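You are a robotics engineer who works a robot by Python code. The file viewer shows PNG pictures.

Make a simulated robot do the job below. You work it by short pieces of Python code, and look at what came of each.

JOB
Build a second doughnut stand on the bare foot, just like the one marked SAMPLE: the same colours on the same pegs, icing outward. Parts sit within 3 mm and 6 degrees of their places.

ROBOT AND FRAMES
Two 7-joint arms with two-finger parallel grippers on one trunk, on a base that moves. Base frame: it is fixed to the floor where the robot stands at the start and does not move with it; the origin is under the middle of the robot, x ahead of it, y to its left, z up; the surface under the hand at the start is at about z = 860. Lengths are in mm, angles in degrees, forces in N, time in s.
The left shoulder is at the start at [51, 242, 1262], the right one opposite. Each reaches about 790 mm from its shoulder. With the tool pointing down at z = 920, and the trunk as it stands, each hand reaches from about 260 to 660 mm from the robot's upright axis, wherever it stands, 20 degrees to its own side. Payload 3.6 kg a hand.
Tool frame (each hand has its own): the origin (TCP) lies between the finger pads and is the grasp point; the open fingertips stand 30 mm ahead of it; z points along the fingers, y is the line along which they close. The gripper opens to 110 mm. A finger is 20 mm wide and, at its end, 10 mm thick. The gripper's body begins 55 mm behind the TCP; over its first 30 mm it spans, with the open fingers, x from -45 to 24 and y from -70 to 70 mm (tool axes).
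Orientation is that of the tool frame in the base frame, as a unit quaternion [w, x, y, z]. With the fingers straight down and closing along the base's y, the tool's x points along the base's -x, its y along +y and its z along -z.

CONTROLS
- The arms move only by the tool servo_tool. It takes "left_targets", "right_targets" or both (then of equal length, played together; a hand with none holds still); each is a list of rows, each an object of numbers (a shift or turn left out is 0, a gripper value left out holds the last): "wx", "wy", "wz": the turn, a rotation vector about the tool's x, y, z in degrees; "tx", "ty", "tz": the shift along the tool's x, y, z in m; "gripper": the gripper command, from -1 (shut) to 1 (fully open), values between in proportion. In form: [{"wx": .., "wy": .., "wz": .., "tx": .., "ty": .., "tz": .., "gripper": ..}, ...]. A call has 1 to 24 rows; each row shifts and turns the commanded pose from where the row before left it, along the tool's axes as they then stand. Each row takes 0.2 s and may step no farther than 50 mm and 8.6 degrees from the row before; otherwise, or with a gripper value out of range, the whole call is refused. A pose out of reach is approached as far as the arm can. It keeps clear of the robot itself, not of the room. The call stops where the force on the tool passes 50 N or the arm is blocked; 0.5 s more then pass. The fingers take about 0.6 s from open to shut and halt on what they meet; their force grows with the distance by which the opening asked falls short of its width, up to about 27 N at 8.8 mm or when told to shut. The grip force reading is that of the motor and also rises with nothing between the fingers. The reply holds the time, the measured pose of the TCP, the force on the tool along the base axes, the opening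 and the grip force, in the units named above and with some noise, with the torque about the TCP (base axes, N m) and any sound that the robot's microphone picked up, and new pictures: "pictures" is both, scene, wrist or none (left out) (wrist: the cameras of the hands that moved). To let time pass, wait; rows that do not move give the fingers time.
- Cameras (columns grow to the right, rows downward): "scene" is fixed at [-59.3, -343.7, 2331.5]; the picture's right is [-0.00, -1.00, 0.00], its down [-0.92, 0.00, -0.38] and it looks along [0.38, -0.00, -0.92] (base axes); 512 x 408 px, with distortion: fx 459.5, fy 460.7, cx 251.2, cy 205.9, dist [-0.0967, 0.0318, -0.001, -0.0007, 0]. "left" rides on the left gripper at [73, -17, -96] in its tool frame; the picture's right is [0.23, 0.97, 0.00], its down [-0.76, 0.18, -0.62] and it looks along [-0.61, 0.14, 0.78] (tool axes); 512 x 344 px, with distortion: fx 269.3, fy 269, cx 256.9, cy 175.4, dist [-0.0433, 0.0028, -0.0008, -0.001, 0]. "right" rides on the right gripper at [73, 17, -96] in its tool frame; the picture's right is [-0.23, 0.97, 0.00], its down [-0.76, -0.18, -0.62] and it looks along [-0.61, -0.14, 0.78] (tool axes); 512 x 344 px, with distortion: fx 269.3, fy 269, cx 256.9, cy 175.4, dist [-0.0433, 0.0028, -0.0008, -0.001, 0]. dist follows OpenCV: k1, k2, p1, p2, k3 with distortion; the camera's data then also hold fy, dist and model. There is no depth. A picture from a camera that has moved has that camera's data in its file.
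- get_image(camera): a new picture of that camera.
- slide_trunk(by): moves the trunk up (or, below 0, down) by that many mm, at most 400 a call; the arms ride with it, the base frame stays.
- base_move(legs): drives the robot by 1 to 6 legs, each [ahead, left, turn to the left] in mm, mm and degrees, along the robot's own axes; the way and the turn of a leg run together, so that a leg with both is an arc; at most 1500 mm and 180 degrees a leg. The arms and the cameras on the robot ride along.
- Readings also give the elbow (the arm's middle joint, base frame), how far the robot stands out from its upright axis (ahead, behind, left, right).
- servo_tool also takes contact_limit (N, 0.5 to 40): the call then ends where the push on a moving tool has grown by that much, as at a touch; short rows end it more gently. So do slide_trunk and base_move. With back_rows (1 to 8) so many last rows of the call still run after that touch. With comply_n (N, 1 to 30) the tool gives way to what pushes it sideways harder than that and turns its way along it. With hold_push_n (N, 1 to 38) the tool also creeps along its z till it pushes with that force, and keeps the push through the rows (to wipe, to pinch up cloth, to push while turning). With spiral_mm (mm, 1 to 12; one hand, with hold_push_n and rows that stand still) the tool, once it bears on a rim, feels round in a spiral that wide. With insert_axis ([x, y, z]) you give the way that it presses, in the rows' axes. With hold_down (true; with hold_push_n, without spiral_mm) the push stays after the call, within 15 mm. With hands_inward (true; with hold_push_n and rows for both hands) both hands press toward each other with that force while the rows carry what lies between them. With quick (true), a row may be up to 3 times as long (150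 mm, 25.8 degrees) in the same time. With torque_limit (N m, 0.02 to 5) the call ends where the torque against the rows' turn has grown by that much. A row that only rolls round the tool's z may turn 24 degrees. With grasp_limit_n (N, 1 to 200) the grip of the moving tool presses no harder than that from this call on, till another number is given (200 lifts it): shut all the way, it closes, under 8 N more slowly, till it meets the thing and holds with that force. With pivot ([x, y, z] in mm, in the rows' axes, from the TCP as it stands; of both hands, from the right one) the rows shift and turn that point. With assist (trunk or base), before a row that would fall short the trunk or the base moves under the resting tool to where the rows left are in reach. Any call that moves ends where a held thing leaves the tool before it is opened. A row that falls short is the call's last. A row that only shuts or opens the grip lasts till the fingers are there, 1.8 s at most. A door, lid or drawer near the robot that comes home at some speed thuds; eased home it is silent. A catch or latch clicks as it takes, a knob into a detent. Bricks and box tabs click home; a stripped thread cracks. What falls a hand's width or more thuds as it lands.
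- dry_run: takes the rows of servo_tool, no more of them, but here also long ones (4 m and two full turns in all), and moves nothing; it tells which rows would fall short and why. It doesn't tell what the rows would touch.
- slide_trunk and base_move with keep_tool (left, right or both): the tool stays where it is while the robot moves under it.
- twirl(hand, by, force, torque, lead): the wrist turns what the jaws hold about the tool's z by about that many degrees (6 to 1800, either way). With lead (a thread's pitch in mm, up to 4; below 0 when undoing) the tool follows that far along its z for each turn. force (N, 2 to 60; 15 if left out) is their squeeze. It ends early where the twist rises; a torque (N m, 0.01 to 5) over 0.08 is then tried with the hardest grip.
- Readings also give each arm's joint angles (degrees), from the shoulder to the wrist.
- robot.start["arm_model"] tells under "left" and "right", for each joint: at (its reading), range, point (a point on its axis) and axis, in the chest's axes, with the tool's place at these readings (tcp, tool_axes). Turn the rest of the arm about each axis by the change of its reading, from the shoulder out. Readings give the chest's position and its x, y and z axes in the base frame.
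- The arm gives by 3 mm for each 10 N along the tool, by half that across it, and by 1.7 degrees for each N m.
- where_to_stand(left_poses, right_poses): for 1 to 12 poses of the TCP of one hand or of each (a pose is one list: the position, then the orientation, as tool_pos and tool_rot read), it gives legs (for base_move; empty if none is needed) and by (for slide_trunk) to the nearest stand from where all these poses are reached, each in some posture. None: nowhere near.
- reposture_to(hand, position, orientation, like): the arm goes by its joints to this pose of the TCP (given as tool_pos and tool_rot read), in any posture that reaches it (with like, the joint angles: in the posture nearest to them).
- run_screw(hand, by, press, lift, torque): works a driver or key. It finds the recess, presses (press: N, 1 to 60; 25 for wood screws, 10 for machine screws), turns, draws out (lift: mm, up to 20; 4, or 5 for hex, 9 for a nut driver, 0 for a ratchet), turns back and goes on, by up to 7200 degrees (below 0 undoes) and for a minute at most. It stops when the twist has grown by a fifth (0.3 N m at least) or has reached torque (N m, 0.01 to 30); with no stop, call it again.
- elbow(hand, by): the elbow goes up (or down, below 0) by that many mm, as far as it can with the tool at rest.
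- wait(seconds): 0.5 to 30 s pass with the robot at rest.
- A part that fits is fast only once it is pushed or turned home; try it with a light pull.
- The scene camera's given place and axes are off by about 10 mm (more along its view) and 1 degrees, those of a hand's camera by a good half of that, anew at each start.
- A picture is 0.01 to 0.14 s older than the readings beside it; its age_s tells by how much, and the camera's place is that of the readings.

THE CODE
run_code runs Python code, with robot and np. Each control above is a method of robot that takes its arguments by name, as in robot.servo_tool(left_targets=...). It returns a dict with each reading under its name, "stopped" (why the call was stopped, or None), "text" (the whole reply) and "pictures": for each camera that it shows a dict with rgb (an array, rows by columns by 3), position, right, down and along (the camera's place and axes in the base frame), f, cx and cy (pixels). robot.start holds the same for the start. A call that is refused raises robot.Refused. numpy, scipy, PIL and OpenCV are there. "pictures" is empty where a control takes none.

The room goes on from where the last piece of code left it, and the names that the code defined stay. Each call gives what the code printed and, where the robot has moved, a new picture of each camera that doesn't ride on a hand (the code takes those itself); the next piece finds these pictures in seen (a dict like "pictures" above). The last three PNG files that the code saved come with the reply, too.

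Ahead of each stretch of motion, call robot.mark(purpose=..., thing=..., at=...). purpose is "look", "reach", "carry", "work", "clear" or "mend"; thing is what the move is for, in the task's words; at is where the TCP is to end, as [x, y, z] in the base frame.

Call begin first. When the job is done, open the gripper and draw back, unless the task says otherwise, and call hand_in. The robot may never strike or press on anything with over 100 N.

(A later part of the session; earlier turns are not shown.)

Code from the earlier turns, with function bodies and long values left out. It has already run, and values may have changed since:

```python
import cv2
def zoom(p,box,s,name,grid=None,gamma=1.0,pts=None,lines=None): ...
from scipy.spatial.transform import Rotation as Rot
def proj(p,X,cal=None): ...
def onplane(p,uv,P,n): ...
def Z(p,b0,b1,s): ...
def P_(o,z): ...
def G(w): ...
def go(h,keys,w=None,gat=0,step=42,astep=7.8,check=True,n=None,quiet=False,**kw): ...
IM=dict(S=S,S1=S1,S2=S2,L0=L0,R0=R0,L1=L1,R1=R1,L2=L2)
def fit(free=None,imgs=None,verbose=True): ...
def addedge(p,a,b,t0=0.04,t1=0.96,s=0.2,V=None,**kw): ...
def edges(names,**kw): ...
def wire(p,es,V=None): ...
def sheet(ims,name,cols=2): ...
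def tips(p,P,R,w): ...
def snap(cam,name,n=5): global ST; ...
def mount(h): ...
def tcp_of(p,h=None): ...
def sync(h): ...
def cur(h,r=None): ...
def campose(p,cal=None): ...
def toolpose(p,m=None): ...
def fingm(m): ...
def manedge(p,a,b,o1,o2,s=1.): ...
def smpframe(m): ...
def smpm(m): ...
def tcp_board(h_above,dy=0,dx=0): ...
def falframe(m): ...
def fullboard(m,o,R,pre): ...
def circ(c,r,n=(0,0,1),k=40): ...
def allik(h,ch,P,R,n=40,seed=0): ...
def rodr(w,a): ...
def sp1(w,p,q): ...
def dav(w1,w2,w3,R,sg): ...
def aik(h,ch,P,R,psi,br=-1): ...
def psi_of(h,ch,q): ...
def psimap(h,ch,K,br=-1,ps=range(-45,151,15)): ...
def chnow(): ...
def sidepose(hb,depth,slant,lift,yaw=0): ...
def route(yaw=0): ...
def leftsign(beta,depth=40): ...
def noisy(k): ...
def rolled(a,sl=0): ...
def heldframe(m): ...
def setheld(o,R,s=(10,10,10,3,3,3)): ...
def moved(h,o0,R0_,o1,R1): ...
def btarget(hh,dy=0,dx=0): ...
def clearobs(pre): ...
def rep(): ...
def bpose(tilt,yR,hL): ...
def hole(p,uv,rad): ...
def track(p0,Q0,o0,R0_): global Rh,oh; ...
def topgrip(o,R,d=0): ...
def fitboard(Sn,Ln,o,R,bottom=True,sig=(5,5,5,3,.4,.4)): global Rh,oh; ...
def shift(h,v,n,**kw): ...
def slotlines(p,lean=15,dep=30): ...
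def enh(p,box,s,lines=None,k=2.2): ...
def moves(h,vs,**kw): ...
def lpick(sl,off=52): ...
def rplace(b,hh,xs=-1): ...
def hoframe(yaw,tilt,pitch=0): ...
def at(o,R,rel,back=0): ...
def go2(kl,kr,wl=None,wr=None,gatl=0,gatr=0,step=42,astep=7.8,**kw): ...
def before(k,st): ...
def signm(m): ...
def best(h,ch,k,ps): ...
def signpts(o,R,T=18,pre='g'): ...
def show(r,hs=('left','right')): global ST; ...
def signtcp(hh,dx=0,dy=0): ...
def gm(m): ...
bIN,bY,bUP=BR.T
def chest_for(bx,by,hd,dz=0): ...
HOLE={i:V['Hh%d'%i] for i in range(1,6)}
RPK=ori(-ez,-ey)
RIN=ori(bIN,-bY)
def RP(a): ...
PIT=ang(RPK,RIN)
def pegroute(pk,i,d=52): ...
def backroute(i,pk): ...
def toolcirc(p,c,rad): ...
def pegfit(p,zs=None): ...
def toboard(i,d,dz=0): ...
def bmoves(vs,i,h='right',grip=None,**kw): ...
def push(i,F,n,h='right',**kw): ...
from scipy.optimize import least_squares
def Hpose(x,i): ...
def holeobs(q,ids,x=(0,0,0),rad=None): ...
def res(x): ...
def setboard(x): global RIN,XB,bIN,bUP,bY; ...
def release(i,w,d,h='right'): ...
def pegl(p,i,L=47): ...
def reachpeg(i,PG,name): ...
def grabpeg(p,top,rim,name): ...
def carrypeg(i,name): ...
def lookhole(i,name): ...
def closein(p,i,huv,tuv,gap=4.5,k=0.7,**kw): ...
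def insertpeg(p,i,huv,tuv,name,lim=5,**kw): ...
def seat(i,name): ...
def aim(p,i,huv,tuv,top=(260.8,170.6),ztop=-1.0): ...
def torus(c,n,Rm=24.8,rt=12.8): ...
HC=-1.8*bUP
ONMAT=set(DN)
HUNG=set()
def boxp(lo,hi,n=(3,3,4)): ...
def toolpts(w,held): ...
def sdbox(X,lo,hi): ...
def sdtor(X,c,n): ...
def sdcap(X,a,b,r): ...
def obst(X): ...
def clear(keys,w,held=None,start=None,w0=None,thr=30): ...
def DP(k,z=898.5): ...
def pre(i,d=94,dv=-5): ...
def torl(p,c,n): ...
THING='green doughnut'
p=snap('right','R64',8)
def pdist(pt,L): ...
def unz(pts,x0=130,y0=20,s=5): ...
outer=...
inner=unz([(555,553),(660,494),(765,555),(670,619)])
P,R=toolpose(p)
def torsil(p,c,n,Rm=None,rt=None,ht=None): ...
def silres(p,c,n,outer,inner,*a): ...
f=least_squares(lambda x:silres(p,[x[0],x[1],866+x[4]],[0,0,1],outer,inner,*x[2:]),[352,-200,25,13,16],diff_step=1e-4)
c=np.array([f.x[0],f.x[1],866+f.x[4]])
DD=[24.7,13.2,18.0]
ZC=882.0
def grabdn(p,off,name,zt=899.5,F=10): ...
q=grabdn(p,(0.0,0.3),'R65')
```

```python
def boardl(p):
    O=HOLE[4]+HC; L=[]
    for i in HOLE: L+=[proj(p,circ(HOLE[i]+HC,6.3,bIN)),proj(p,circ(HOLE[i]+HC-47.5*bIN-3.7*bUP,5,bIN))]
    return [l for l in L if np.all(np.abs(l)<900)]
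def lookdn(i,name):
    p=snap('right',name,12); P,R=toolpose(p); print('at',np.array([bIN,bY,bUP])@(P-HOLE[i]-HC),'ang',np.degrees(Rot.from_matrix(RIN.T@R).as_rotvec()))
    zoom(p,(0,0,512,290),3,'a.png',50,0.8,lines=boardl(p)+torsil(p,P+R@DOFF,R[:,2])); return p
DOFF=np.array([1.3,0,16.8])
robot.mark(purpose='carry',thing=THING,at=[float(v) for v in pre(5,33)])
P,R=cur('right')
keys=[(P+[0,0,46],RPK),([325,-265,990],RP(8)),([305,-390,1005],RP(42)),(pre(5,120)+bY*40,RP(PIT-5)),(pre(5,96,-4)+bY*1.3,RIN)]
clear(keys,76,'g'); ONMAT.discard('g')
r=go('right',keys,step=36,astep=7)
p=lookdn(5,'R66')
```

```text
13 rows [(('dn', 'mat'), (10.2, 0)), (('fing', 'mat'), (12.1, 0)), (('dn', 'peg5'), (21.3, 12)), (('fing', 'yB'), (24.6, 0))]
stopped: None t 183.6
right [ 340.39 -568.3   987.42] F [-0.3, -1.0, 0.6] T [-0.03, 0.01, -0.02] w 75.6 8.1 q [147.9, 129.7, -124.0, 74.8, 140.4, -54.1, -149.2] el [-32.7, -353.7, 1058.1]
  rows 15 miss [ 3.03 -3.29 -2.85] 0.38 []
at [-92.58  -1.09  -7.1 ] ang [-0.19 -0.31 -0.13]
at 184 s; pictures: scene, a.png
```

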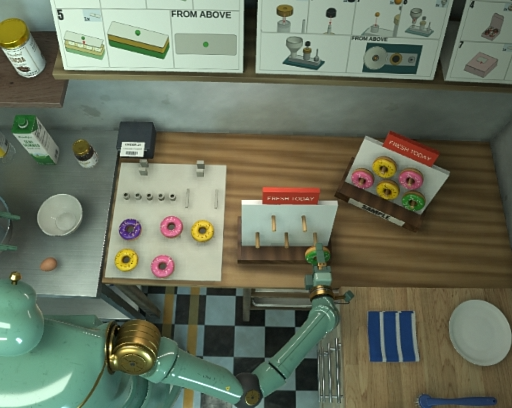

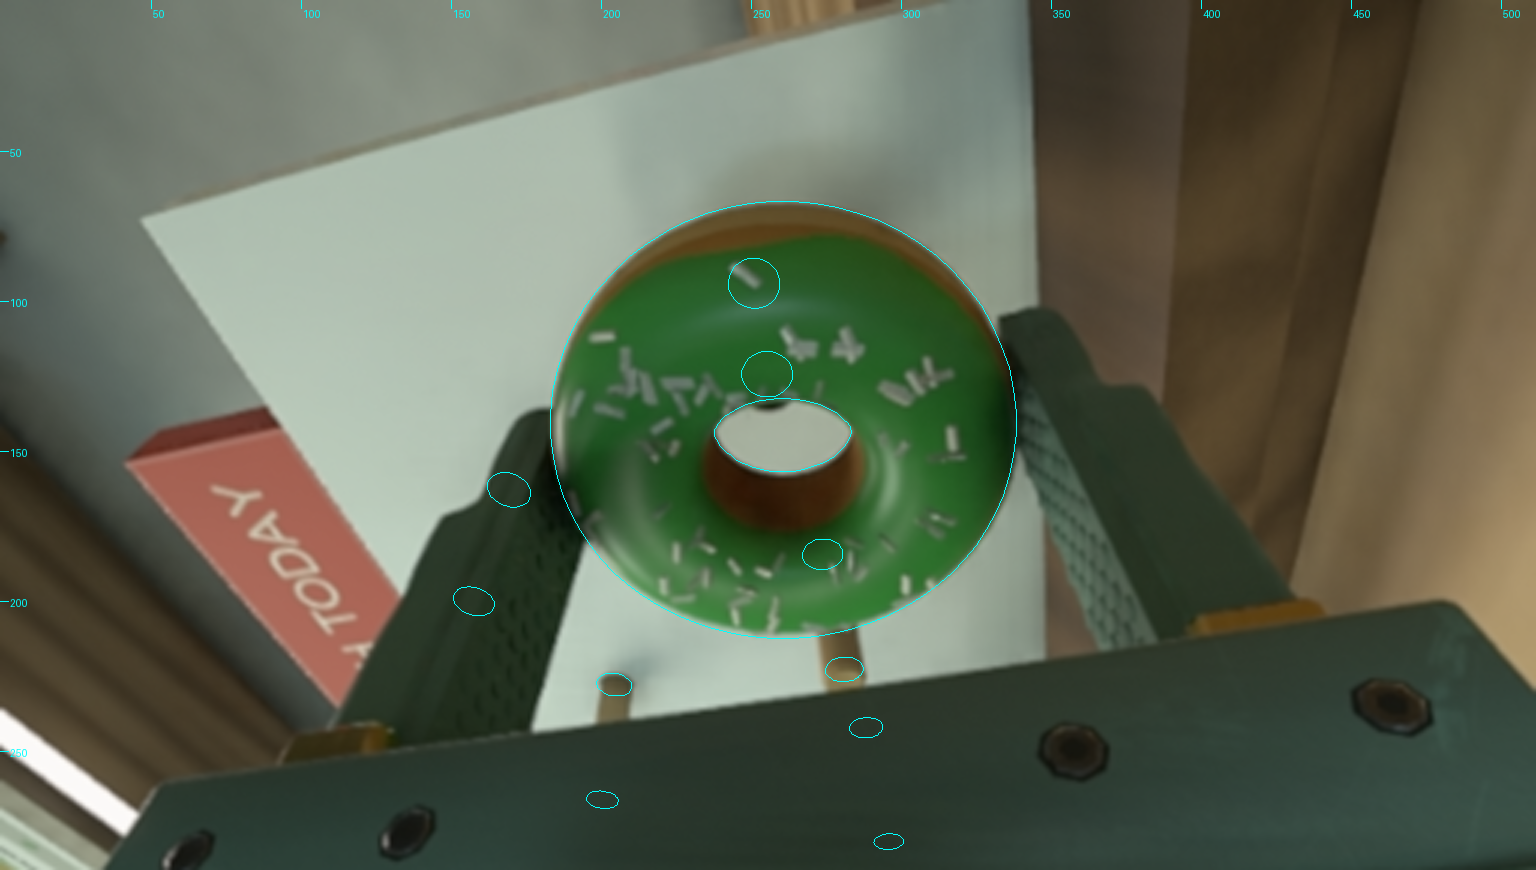

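```python
r=bmoves([(6,2.8,3.0),(12,0,0),(12,0,0)],5,contact_limit=3)
p=lookdn(5,'R67')
zoom(p,(220,110,300,180),12,'b.png',10,0.7,lines=boardl(p)+[toolcirc(p,DOFF,11.5)])
```

```text
stopped: None t 185.2
right [ 369.29 -564.81  985.81] F [0.5, 0.0, -0.9] T [-0.03, 0.02, -0.02] w 75.6 7.9 q [151.9, 127.2, -129.0, 73.6, 138.6, -50.7, -149.2] el [-14.5, -358.1, 1052.9]
  moved [28.21  3.45  6.54] F [ 0.73  0.   -0.72] at [-64.09   1.46  -1.15]
at [-63.96   2.15   0.18] ang [-0.25 -0.29 -0.14]
at 185 s; pictures: scene, a.png, b.png
```

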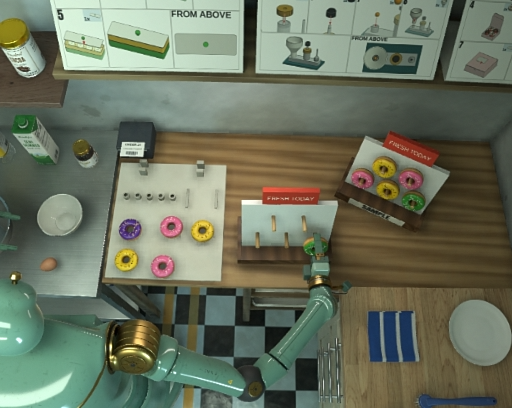

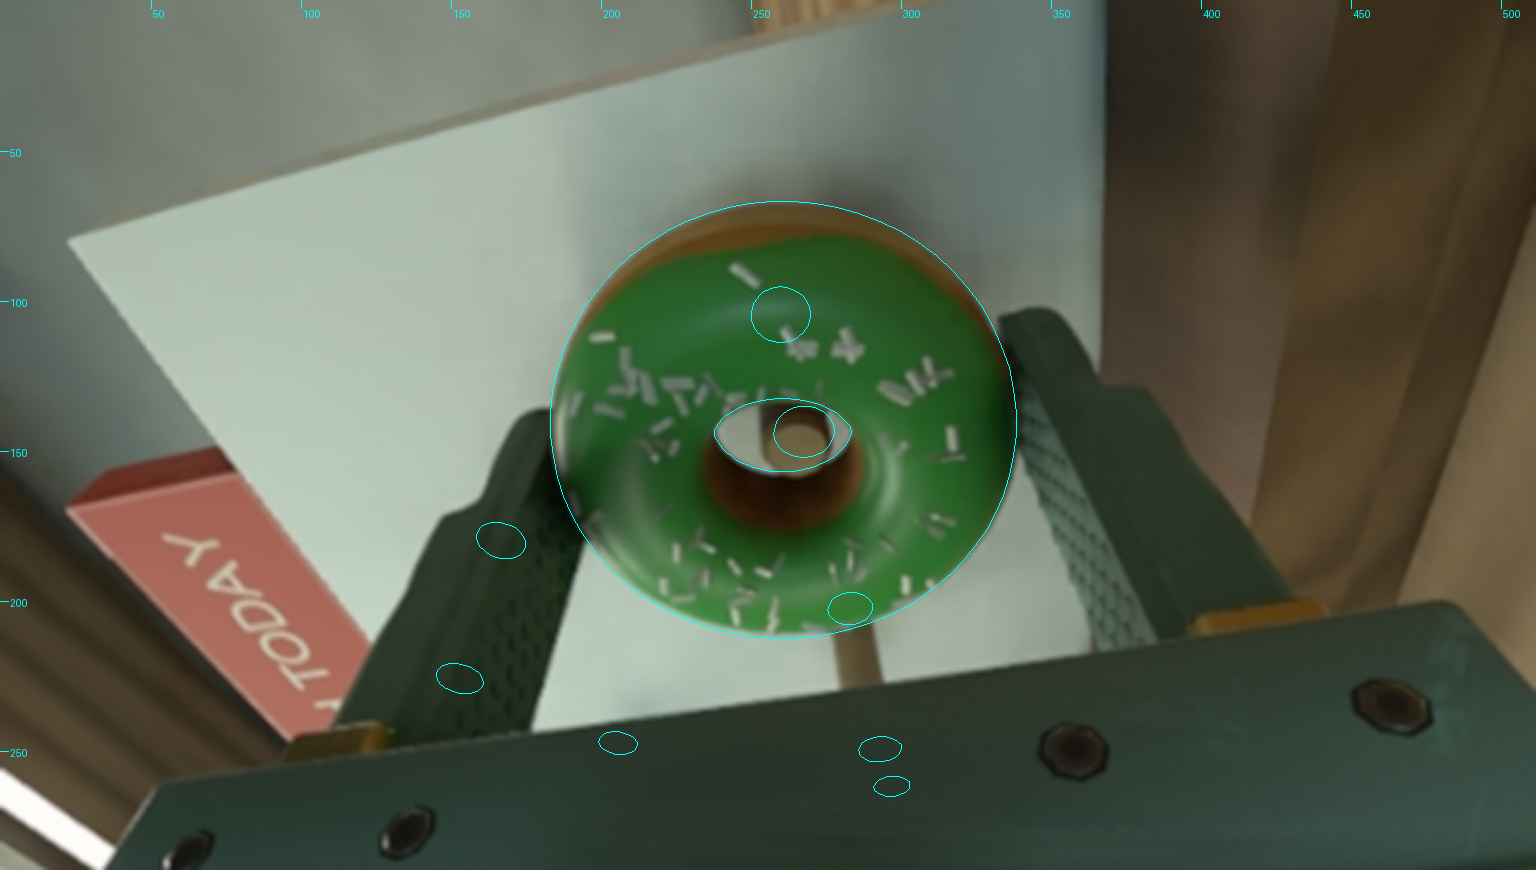

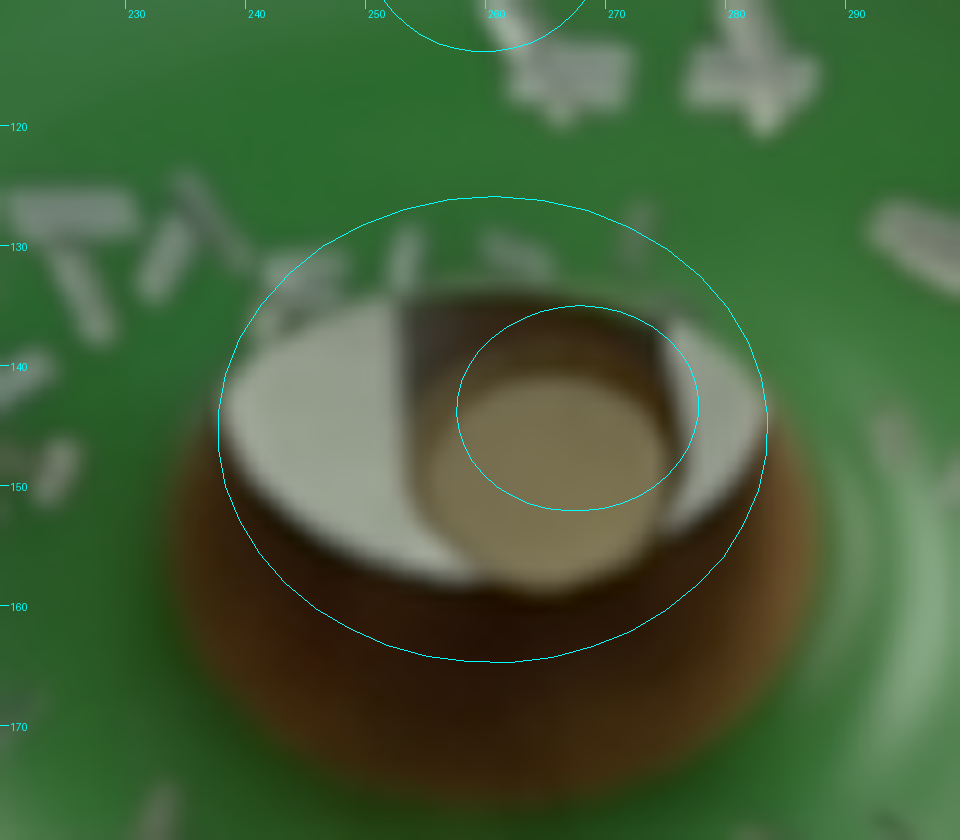

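```python
B=np.array([bIN,bY,bUP])
ims=[]
for nm in ('R38','R39','R66','R67'):
    q=IM[nm]; uv=proj(q,np.array([HOLE[4]+HC-143*bY+147*bUP]))[0]
    g=q['rgbf'].mean(-1).astype(np.float32)
    g0={'R38':(11.5,93.5),'R39':(55,70),'R66':(46.7,72.5),'R67':(22,80.3)}[nm]
    c=cv2.cornerSubPix(g,np.array([[g0]],np.float32),(6,6),(1,1),(3,50,0.001))[0,0]
    print(nm,c,uv,B@(onplane(q,c,HOLE[4],bIN)-HOLE[4]-HC),B@(toolpose(q)[0]-HOLE[5]-HC))
    ims.append(zoom(q,(0,40,100,120),6,None,20,pts=[c]))
sheet(ims,'a.png',2)
for L in (47.5,49,51,53):
    print(L,[ (nm,B@(onplane(IM[nm],np.array(uv),HOLE[5]-L*bIN,bIN)-HOLE[5]-HC)) for nm,uv in (('R38',(261,172.5)),('R39',(265.8,114.0)),('R66',(255.5,128.3)),('R67',(265.3,149.9)))])
```

```text
R38 [10.68 93.96] [-2.46 91.43] [   0.   -139.66  140.04] [-46.96   1.54   0.15]
R39 [55. 70.] [50.45 62.86] [   0.   -137.66  147.01] [-99.49   4.26  -0.19]
R66 [46.   72.68] [32.47 70.59] [   0.   -139.26  138.28] [-92.58  -1.09  -7.1 ]
R67 [21.51 79.73] [ 8.4  78.03] [  -0.   -139.99  139.52] [-63.96   2.15   0.18]
47.5 [('R38', array([-47.5 ,   3.23,   0.66])), ('R39', array([-47.5 ,   1.53,  -2.92])), ('R66', array([-47.5 ,   2.45,  -3.18])), ('R67', array([-47.5,   3.3,  -1.8]))]
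49 [('R38', array([-49.  ,   2.15,   0.39])), ('R39', array([-49.  ,   0.87,  -3.07])), ('R66', array([-49.  ,   1.64,  -3.38])), ('R67', array([-49.  ,   2.31,  -1.98]))]
51 [('R38', array([-51.  ,   0.7 ,   0.03])), ('R39', array([-51.  ,  -0.01,  -3.26])), ('R66', array([-51.  ,   0.56,  -3.65])), ('R67', array([-51.  ,   1.  ,  -2.21]))]
53 [('R38', array([-53.  ,  -0.75,  -0.32])), ('R39', array([-53.  ,  -0.9 ,  -3.45])), ('R66', array([-53.  ,  -0.52,  -3.92])), ('R67', array([-53.  ,  -0.31,  -2.44]))]
at 185 s; pictures: a.png
```

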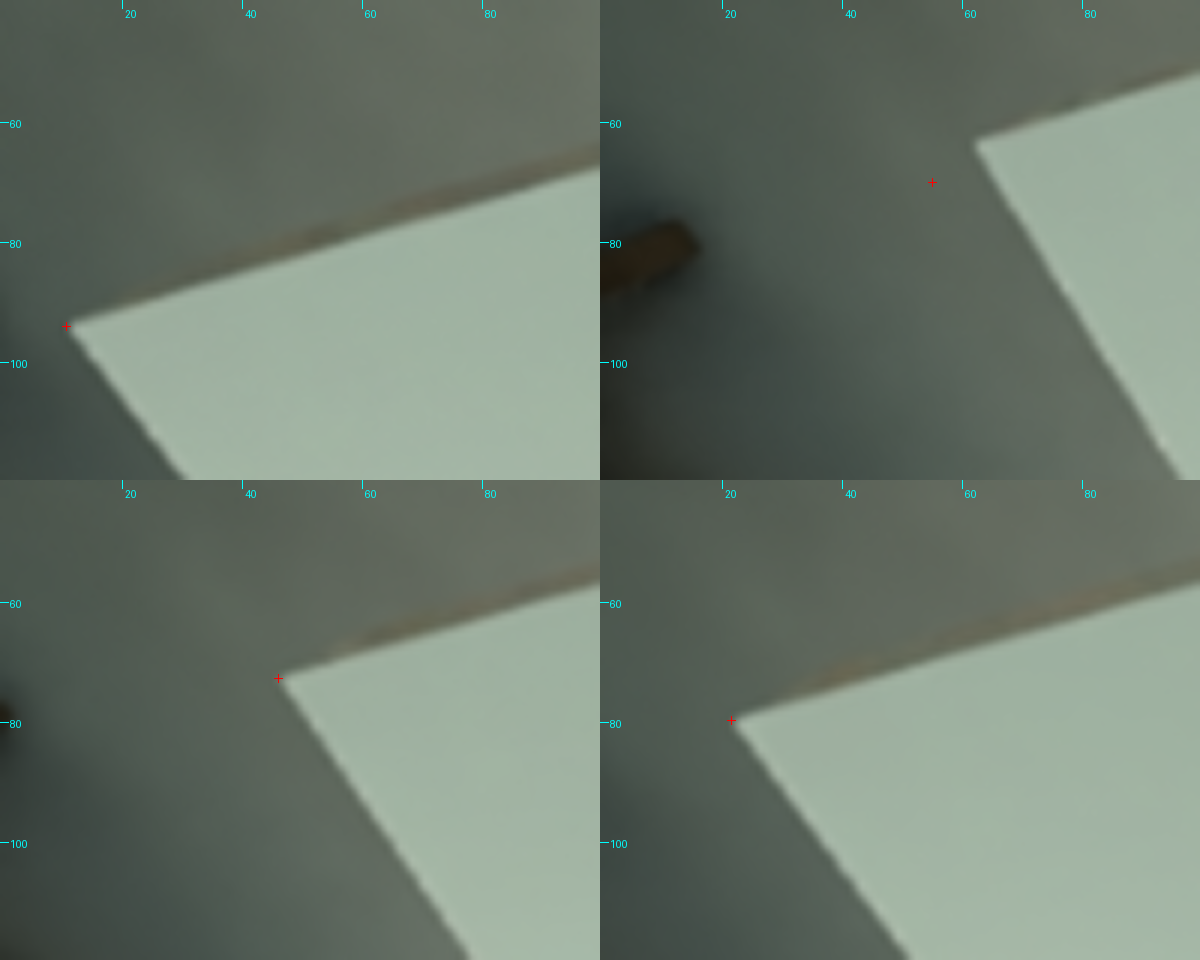

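```python
r=bmoves([(9,0.5,-2),(9,0,-1.5),(9,0,-1.0),(2.5,0,0)]+[(1.5,0,0)]*5,5,contact_limit=3)
p=lookdn(5,'R68')
zoom(p,(220,130,300,210),12,'b.png',10,0.7,lines=boardl(p)+[toolcirc(p,DOFF,11.5)])
```

```text
stopped: stopped in row 7 (right hand): the force on the tool changed by as much as was asked; the commanded pose now lies on the row's line, as far along as the tool got t 187.5
right [ 398.36 -563.52  971.38] F [-0.3, -0.3, 0.7] T [-0.03, -0.05, -0.02] w 75.6 7.7 q [159.5, 125.4, -136.4, 69.2, 137.9, -48.8, -151.5] el [8.8, -360.4, 1052.5]
  moved [31.94  1.28 -5.72] F [-0.48 -0.3   0.59] at [-32.15   2.74  -6.87]
at [-32.34   2.62  -5.98] ang [-0.13 -0.29 -0.11]
at 188 s; pictures: scene, a.png, b.png
```

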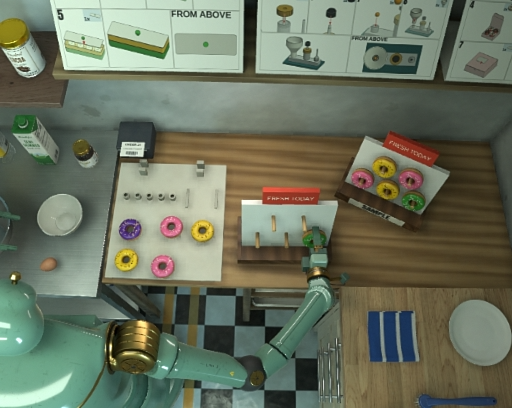

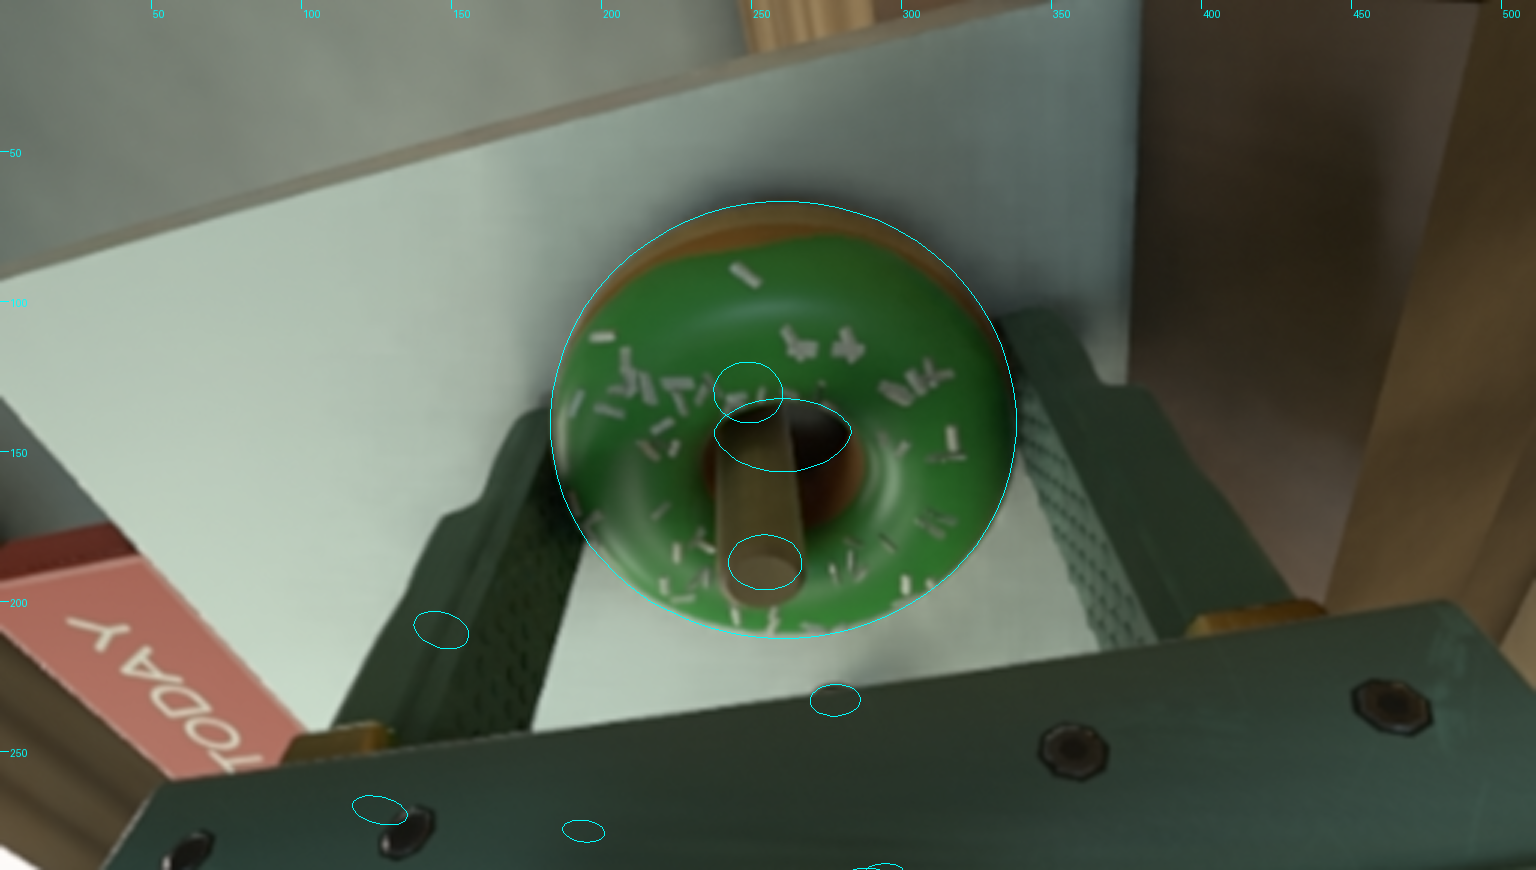

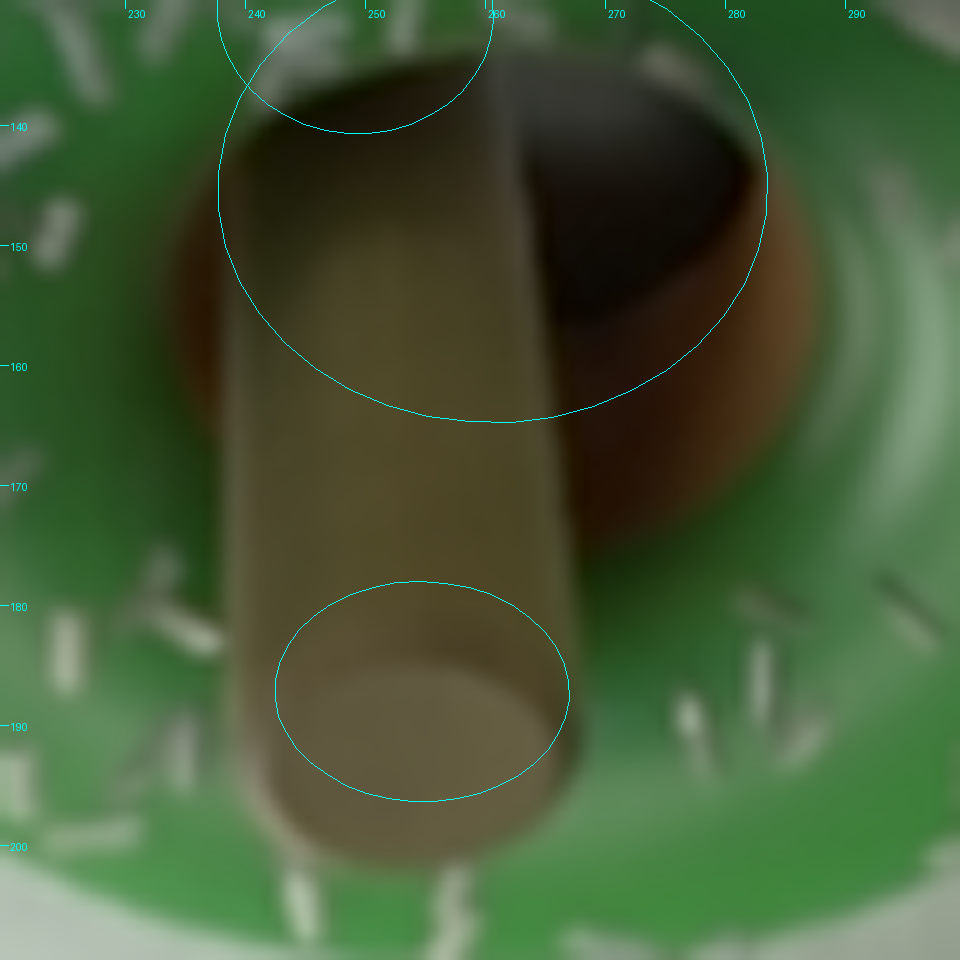

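```python
def releasedn(w=86,d=68,h='right'):
    p,R=cur(h); robot.mark(purpose='clear',thing=THING,at=[float(v) for v in p-bIN*d])
    rows=[dict(gripper=G(w))]
    for k in (0.13,0.22,0.33,0.32):
        t=-R.T@bIN*d*k/1000; rows.append(dict(tx=float(t[0]),ty=float(t[1]),tz=float(t[2])))
    r=robot.servo_tool(**{h+'_targets':rows}); show(r,(h,)); return r
def hungc(i): return HOLE[i]+HC+1.0*bY-16*bIN-6.7*bUP
def lookhung(name):
    p=snap('right',name,12); L=[]
    for j in HUNG: L+=[l for l in torsil(p,hungc(j),bIN) if np.all(np.abs(l)<1500)]
    zoom(p,(0,0,512,290),3,'a.png',50,0.8,lines=L+boardl(p)); return p
r=releasedn(); HUNG.add(5)
p=lookhung('R69')
```

```text
stopped: None t 189.2
right [ 333.02 -563.2   990.04] F [0.2, -0.1, 0.3] T [0.01, -0.01, 0.01] w 85.7 0.0 q [146.9, 131.2, -122.3, 77.0, 138.9, -54.4, -147.7] el [-41.8, -349.2, 1052.4]
at 189 s; pictures: scene, a.png
```

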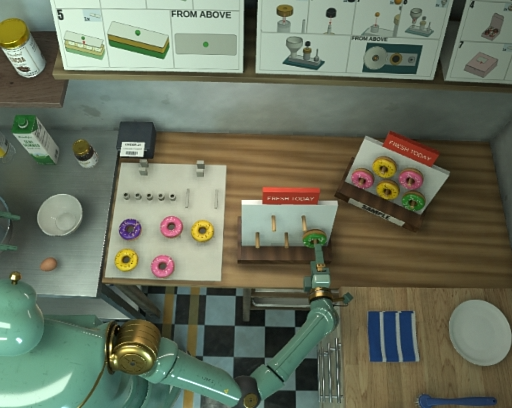

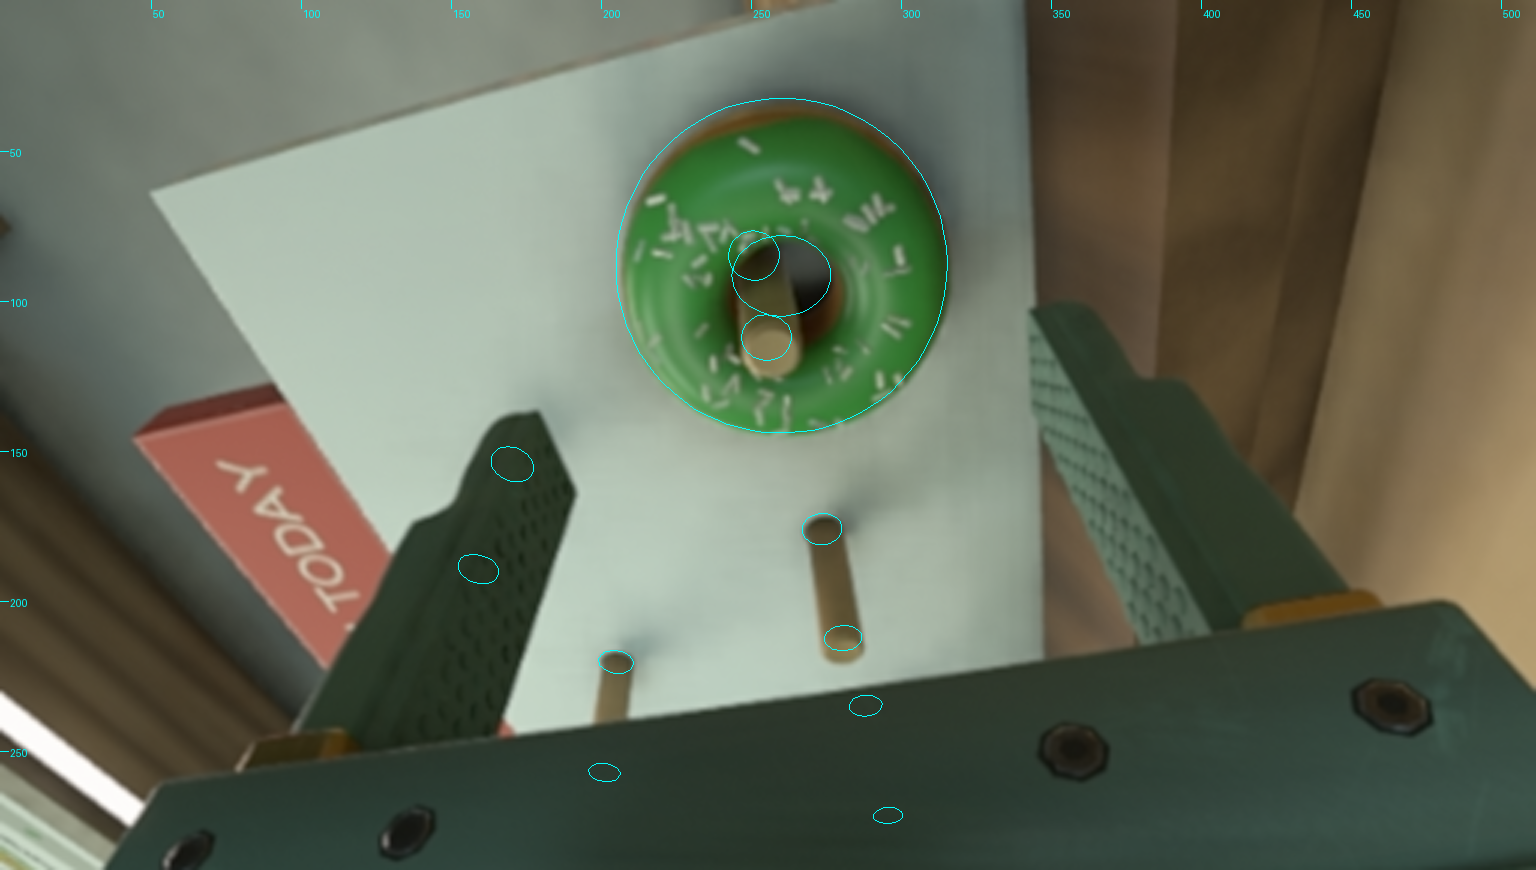

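```python
s=snap('scene','S69',24)
Xs=P_(Z(s,325,125,10)(620,660),985); print(Xs)
for nm,q in IM.items():
    if q.get('cam')=='scene': continue
    try:
        d=(Xs-np.array(q['position']))@np.array(q['along']); uv=proj(q,np.array([Xs]))[0]
        if d>0 and 0<uv[0]<512 and 0<uv[1]<300: print(nm,np.round(uv),round(d))
    except Exception as e: print(nm,e)
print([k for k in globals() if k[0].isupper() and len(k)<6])
ims=[]
for nm,i in (('R50',4),('R69',4),('R45',2),('R48',2),('R50',2),('R56',1),('R63',1),('R63',3)):
    q=IM[nm]; uv=proj(q,np.array([HOLE[i]-25*bIN-4*bUP]))[0]; x0,y0=int(uv[0])-40,max(0,int(uv[1])-35); print(nm,i,x0,y0)
    ims.append(zoom(q,(x0,y0,x0+80,y0+70),6,None,10,0.8))
sheet(ims,'a.png',4)
```

```text
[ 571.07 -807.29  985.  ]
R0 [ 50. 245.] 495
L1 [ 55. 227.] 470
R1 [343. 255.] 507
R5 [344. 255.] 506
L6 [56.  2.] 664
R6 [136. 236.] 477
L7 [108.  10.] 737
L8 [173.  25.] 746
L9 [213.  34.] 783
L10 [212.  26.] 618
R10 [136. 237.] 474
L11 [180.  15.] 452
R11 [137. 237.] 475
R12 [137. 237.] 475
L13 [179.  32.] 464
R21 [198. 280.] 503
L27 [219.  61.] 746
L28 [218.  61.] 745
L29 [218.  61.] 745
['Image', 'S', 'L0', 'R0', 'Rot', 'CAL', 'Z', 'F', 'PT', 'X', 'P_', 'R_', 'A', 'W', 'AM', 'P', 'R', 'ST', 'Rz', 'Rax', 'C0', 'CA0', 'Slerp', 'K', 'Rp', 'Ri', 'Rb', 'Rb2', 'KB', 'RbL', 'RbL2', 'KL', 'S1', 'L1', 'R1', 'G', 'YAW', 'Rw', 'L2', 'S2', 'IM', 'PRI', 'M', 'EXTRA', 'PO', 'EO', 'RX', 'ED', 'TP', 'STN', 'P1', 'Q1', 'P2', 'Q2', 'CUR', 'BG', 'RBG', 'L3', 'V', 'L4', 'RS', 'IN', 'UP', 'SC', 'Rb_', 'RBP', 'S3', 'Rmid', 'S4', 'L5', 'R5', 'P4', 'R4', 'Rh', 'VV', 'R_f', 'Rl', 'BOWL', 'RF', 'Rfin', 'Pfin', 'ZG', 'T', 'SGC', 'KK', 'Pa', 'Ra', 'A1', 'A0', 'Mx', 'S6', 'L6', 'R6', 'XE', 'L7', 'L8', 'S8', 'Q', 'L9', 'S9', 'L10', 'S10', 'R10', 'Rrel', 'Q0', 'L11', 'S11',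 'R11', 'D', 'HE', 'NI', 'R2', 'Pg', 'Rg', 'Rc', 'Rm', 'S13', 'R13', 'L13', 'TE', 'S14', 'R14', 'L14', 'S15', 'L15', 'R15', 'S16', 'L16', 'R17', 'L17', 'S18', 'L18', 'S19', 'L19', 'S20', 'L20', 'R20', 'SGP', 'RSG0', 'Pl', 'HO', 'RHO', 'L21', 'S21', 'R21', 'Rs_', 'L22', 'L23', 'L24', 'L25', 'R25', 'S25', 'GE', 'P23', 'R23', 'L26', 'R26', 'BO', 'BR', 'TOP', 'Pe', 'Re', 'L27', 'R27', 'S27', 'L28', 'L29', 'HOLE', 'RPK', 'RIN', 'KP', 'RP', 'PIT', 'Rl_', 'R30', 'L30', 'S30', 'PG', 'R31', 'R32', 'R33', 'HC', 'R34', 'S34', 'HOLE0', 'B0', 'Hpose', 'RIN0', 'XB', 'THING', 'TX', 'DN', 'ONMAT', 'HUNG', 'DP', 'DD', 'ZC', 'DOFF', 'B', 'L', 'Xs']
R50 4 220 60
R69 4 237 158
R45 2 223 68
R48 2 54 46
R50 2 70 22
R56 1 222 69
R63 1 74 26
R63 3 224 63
at 189 s; pictures: a.png
```

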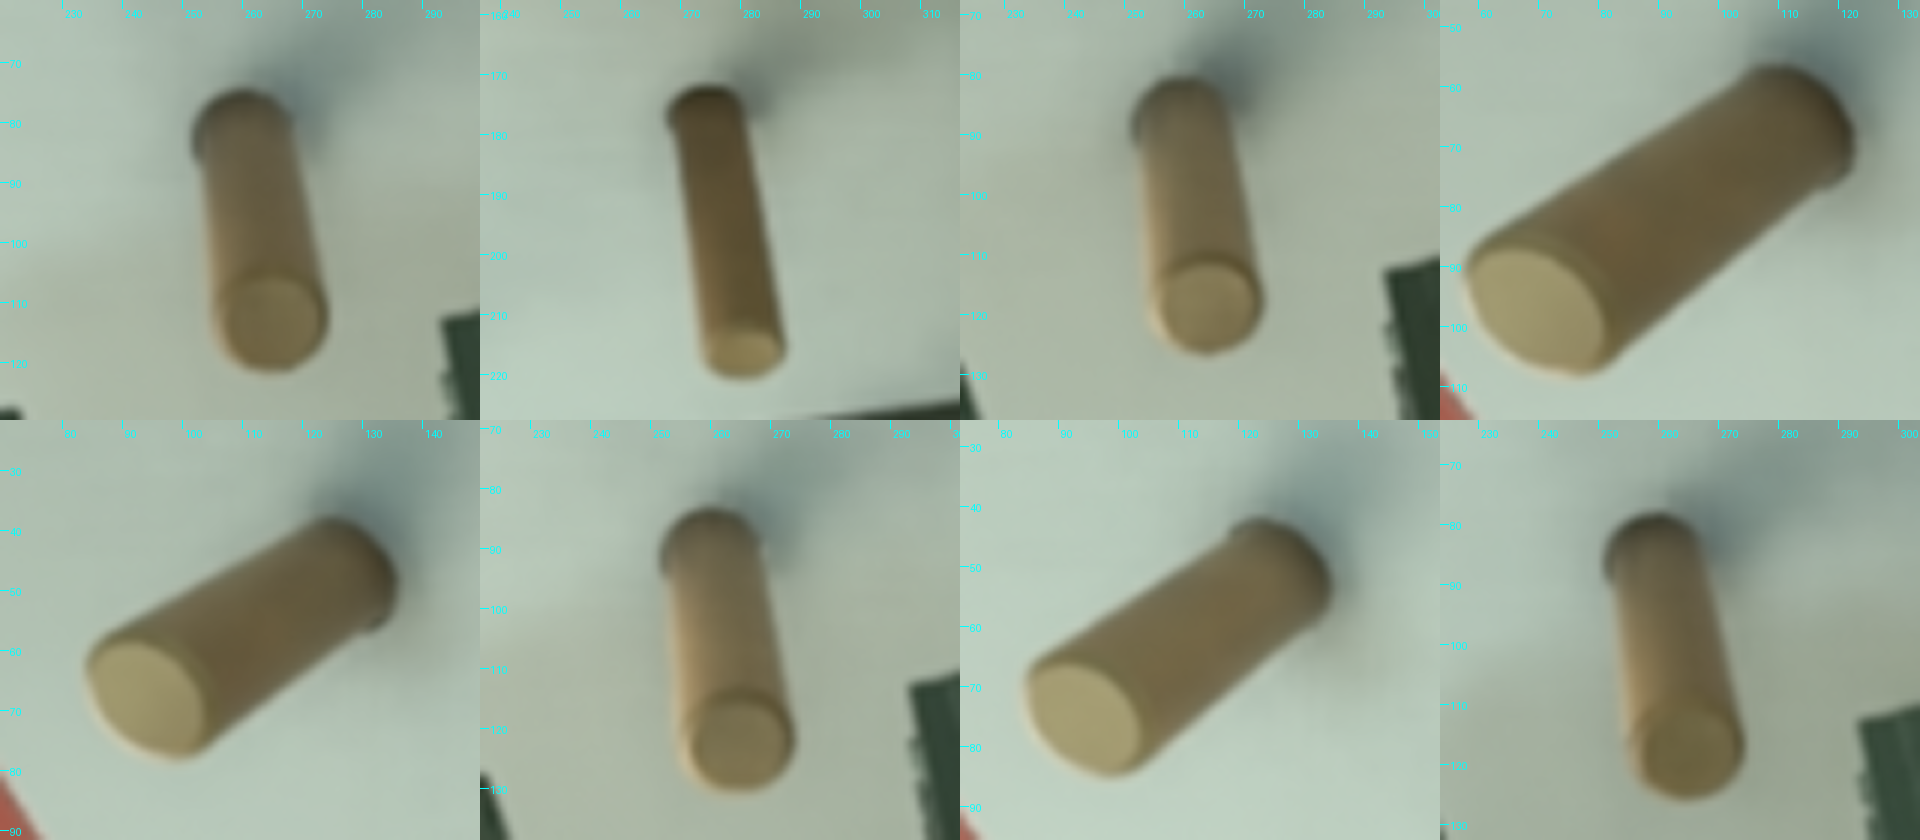

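```python
ob={4:[('R50',220,60,(243,139),(273,324)),('R69',237,158,(227,117),(265,355))],2:[('R45',223,68,(221,124),(250,307)),('R48',54,46,(357,127),(97,310)),('R50',70,22,(348,155),(146,280))],1:[('R56',222,69,(230,136),(261,326)),('R63',74,26,(319,154),(123,300))]}
for i,o in ob.items():
    def rs(v):
        e=[]
        for nm,x0,y0,b,t in o:
            q=IM[nm]; b_,t_=unz([b,t],x0,y0,6); H=onplane(q,b_,HOLE[i],bIN); e+=list(proj(q,np.array([H+v@B]))[0]-t_)
        return e
    f=least_squares(rs,[-48,0,-3]); print(i,f.x,f.fun)
ims=[]
for nm in ('R0','R1','R6','R21','L11','L10'):
    q=IM[nm]; uv=proj(q,np.array([Xs+[0,0,40]]))[0]; x0,y0=max(0,int(uv[0])-80),min(344-130,max(0,int(uv[1])-65)); print(nm,x0,y0,np.round(q['position']))
    ims.append(zoom(q,(x0,y0,x0+160,y0+130),4,None,20,0.8))
sheet(ims,'a.png',3)
```

```text
4 [-50.16   0.85  -2.8 ] [-0.08  0.01  0.1  -0.02]
2 [-52.2   -1.69  -3.67] [-0.2   0.32 -0.29  0.17  0.52 -0.48]
1 [-51.78  -0.99  -3.21] [-0.19  0.62  0.16 -0.57]
R0 0 197 [ 256. -324. 1287.]
R1 268 209 [ 122. -690. 1286.]
R6 47 190 [ 249. -498. 1286.]
R21 126 214 [ 270. -494. 1328.]
L11 108 0 [ 486. -276. 1080.]
L10 136 0 [ 514. -108. 1137.]
at 189 s; pictures: a.png
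```

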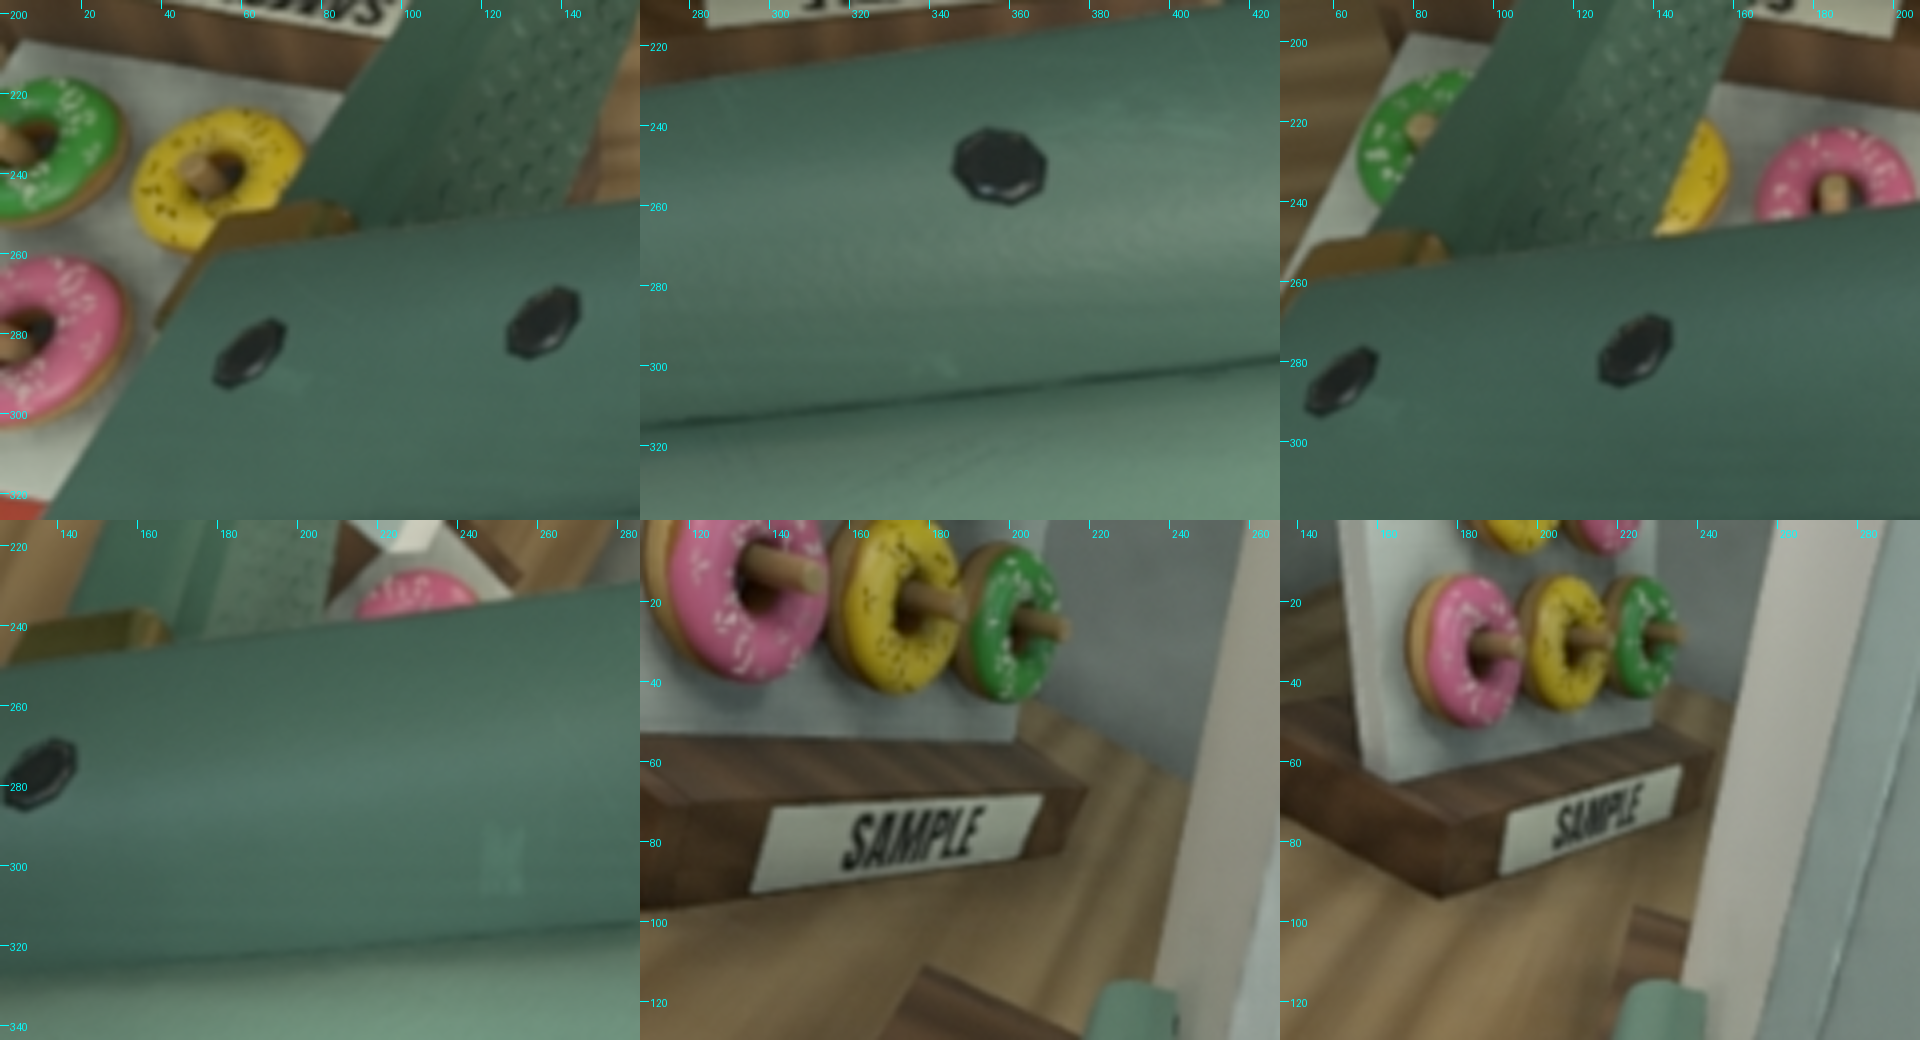

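```python
zoom(IM['L11'],(85,0,235,100),11,'a.png',10,0.8)
zoom(IM['L10'],(140,0,250,100),11,'b.png',10,0.8)
```

```text
at 189 s; pictures: a.png, b.png
```

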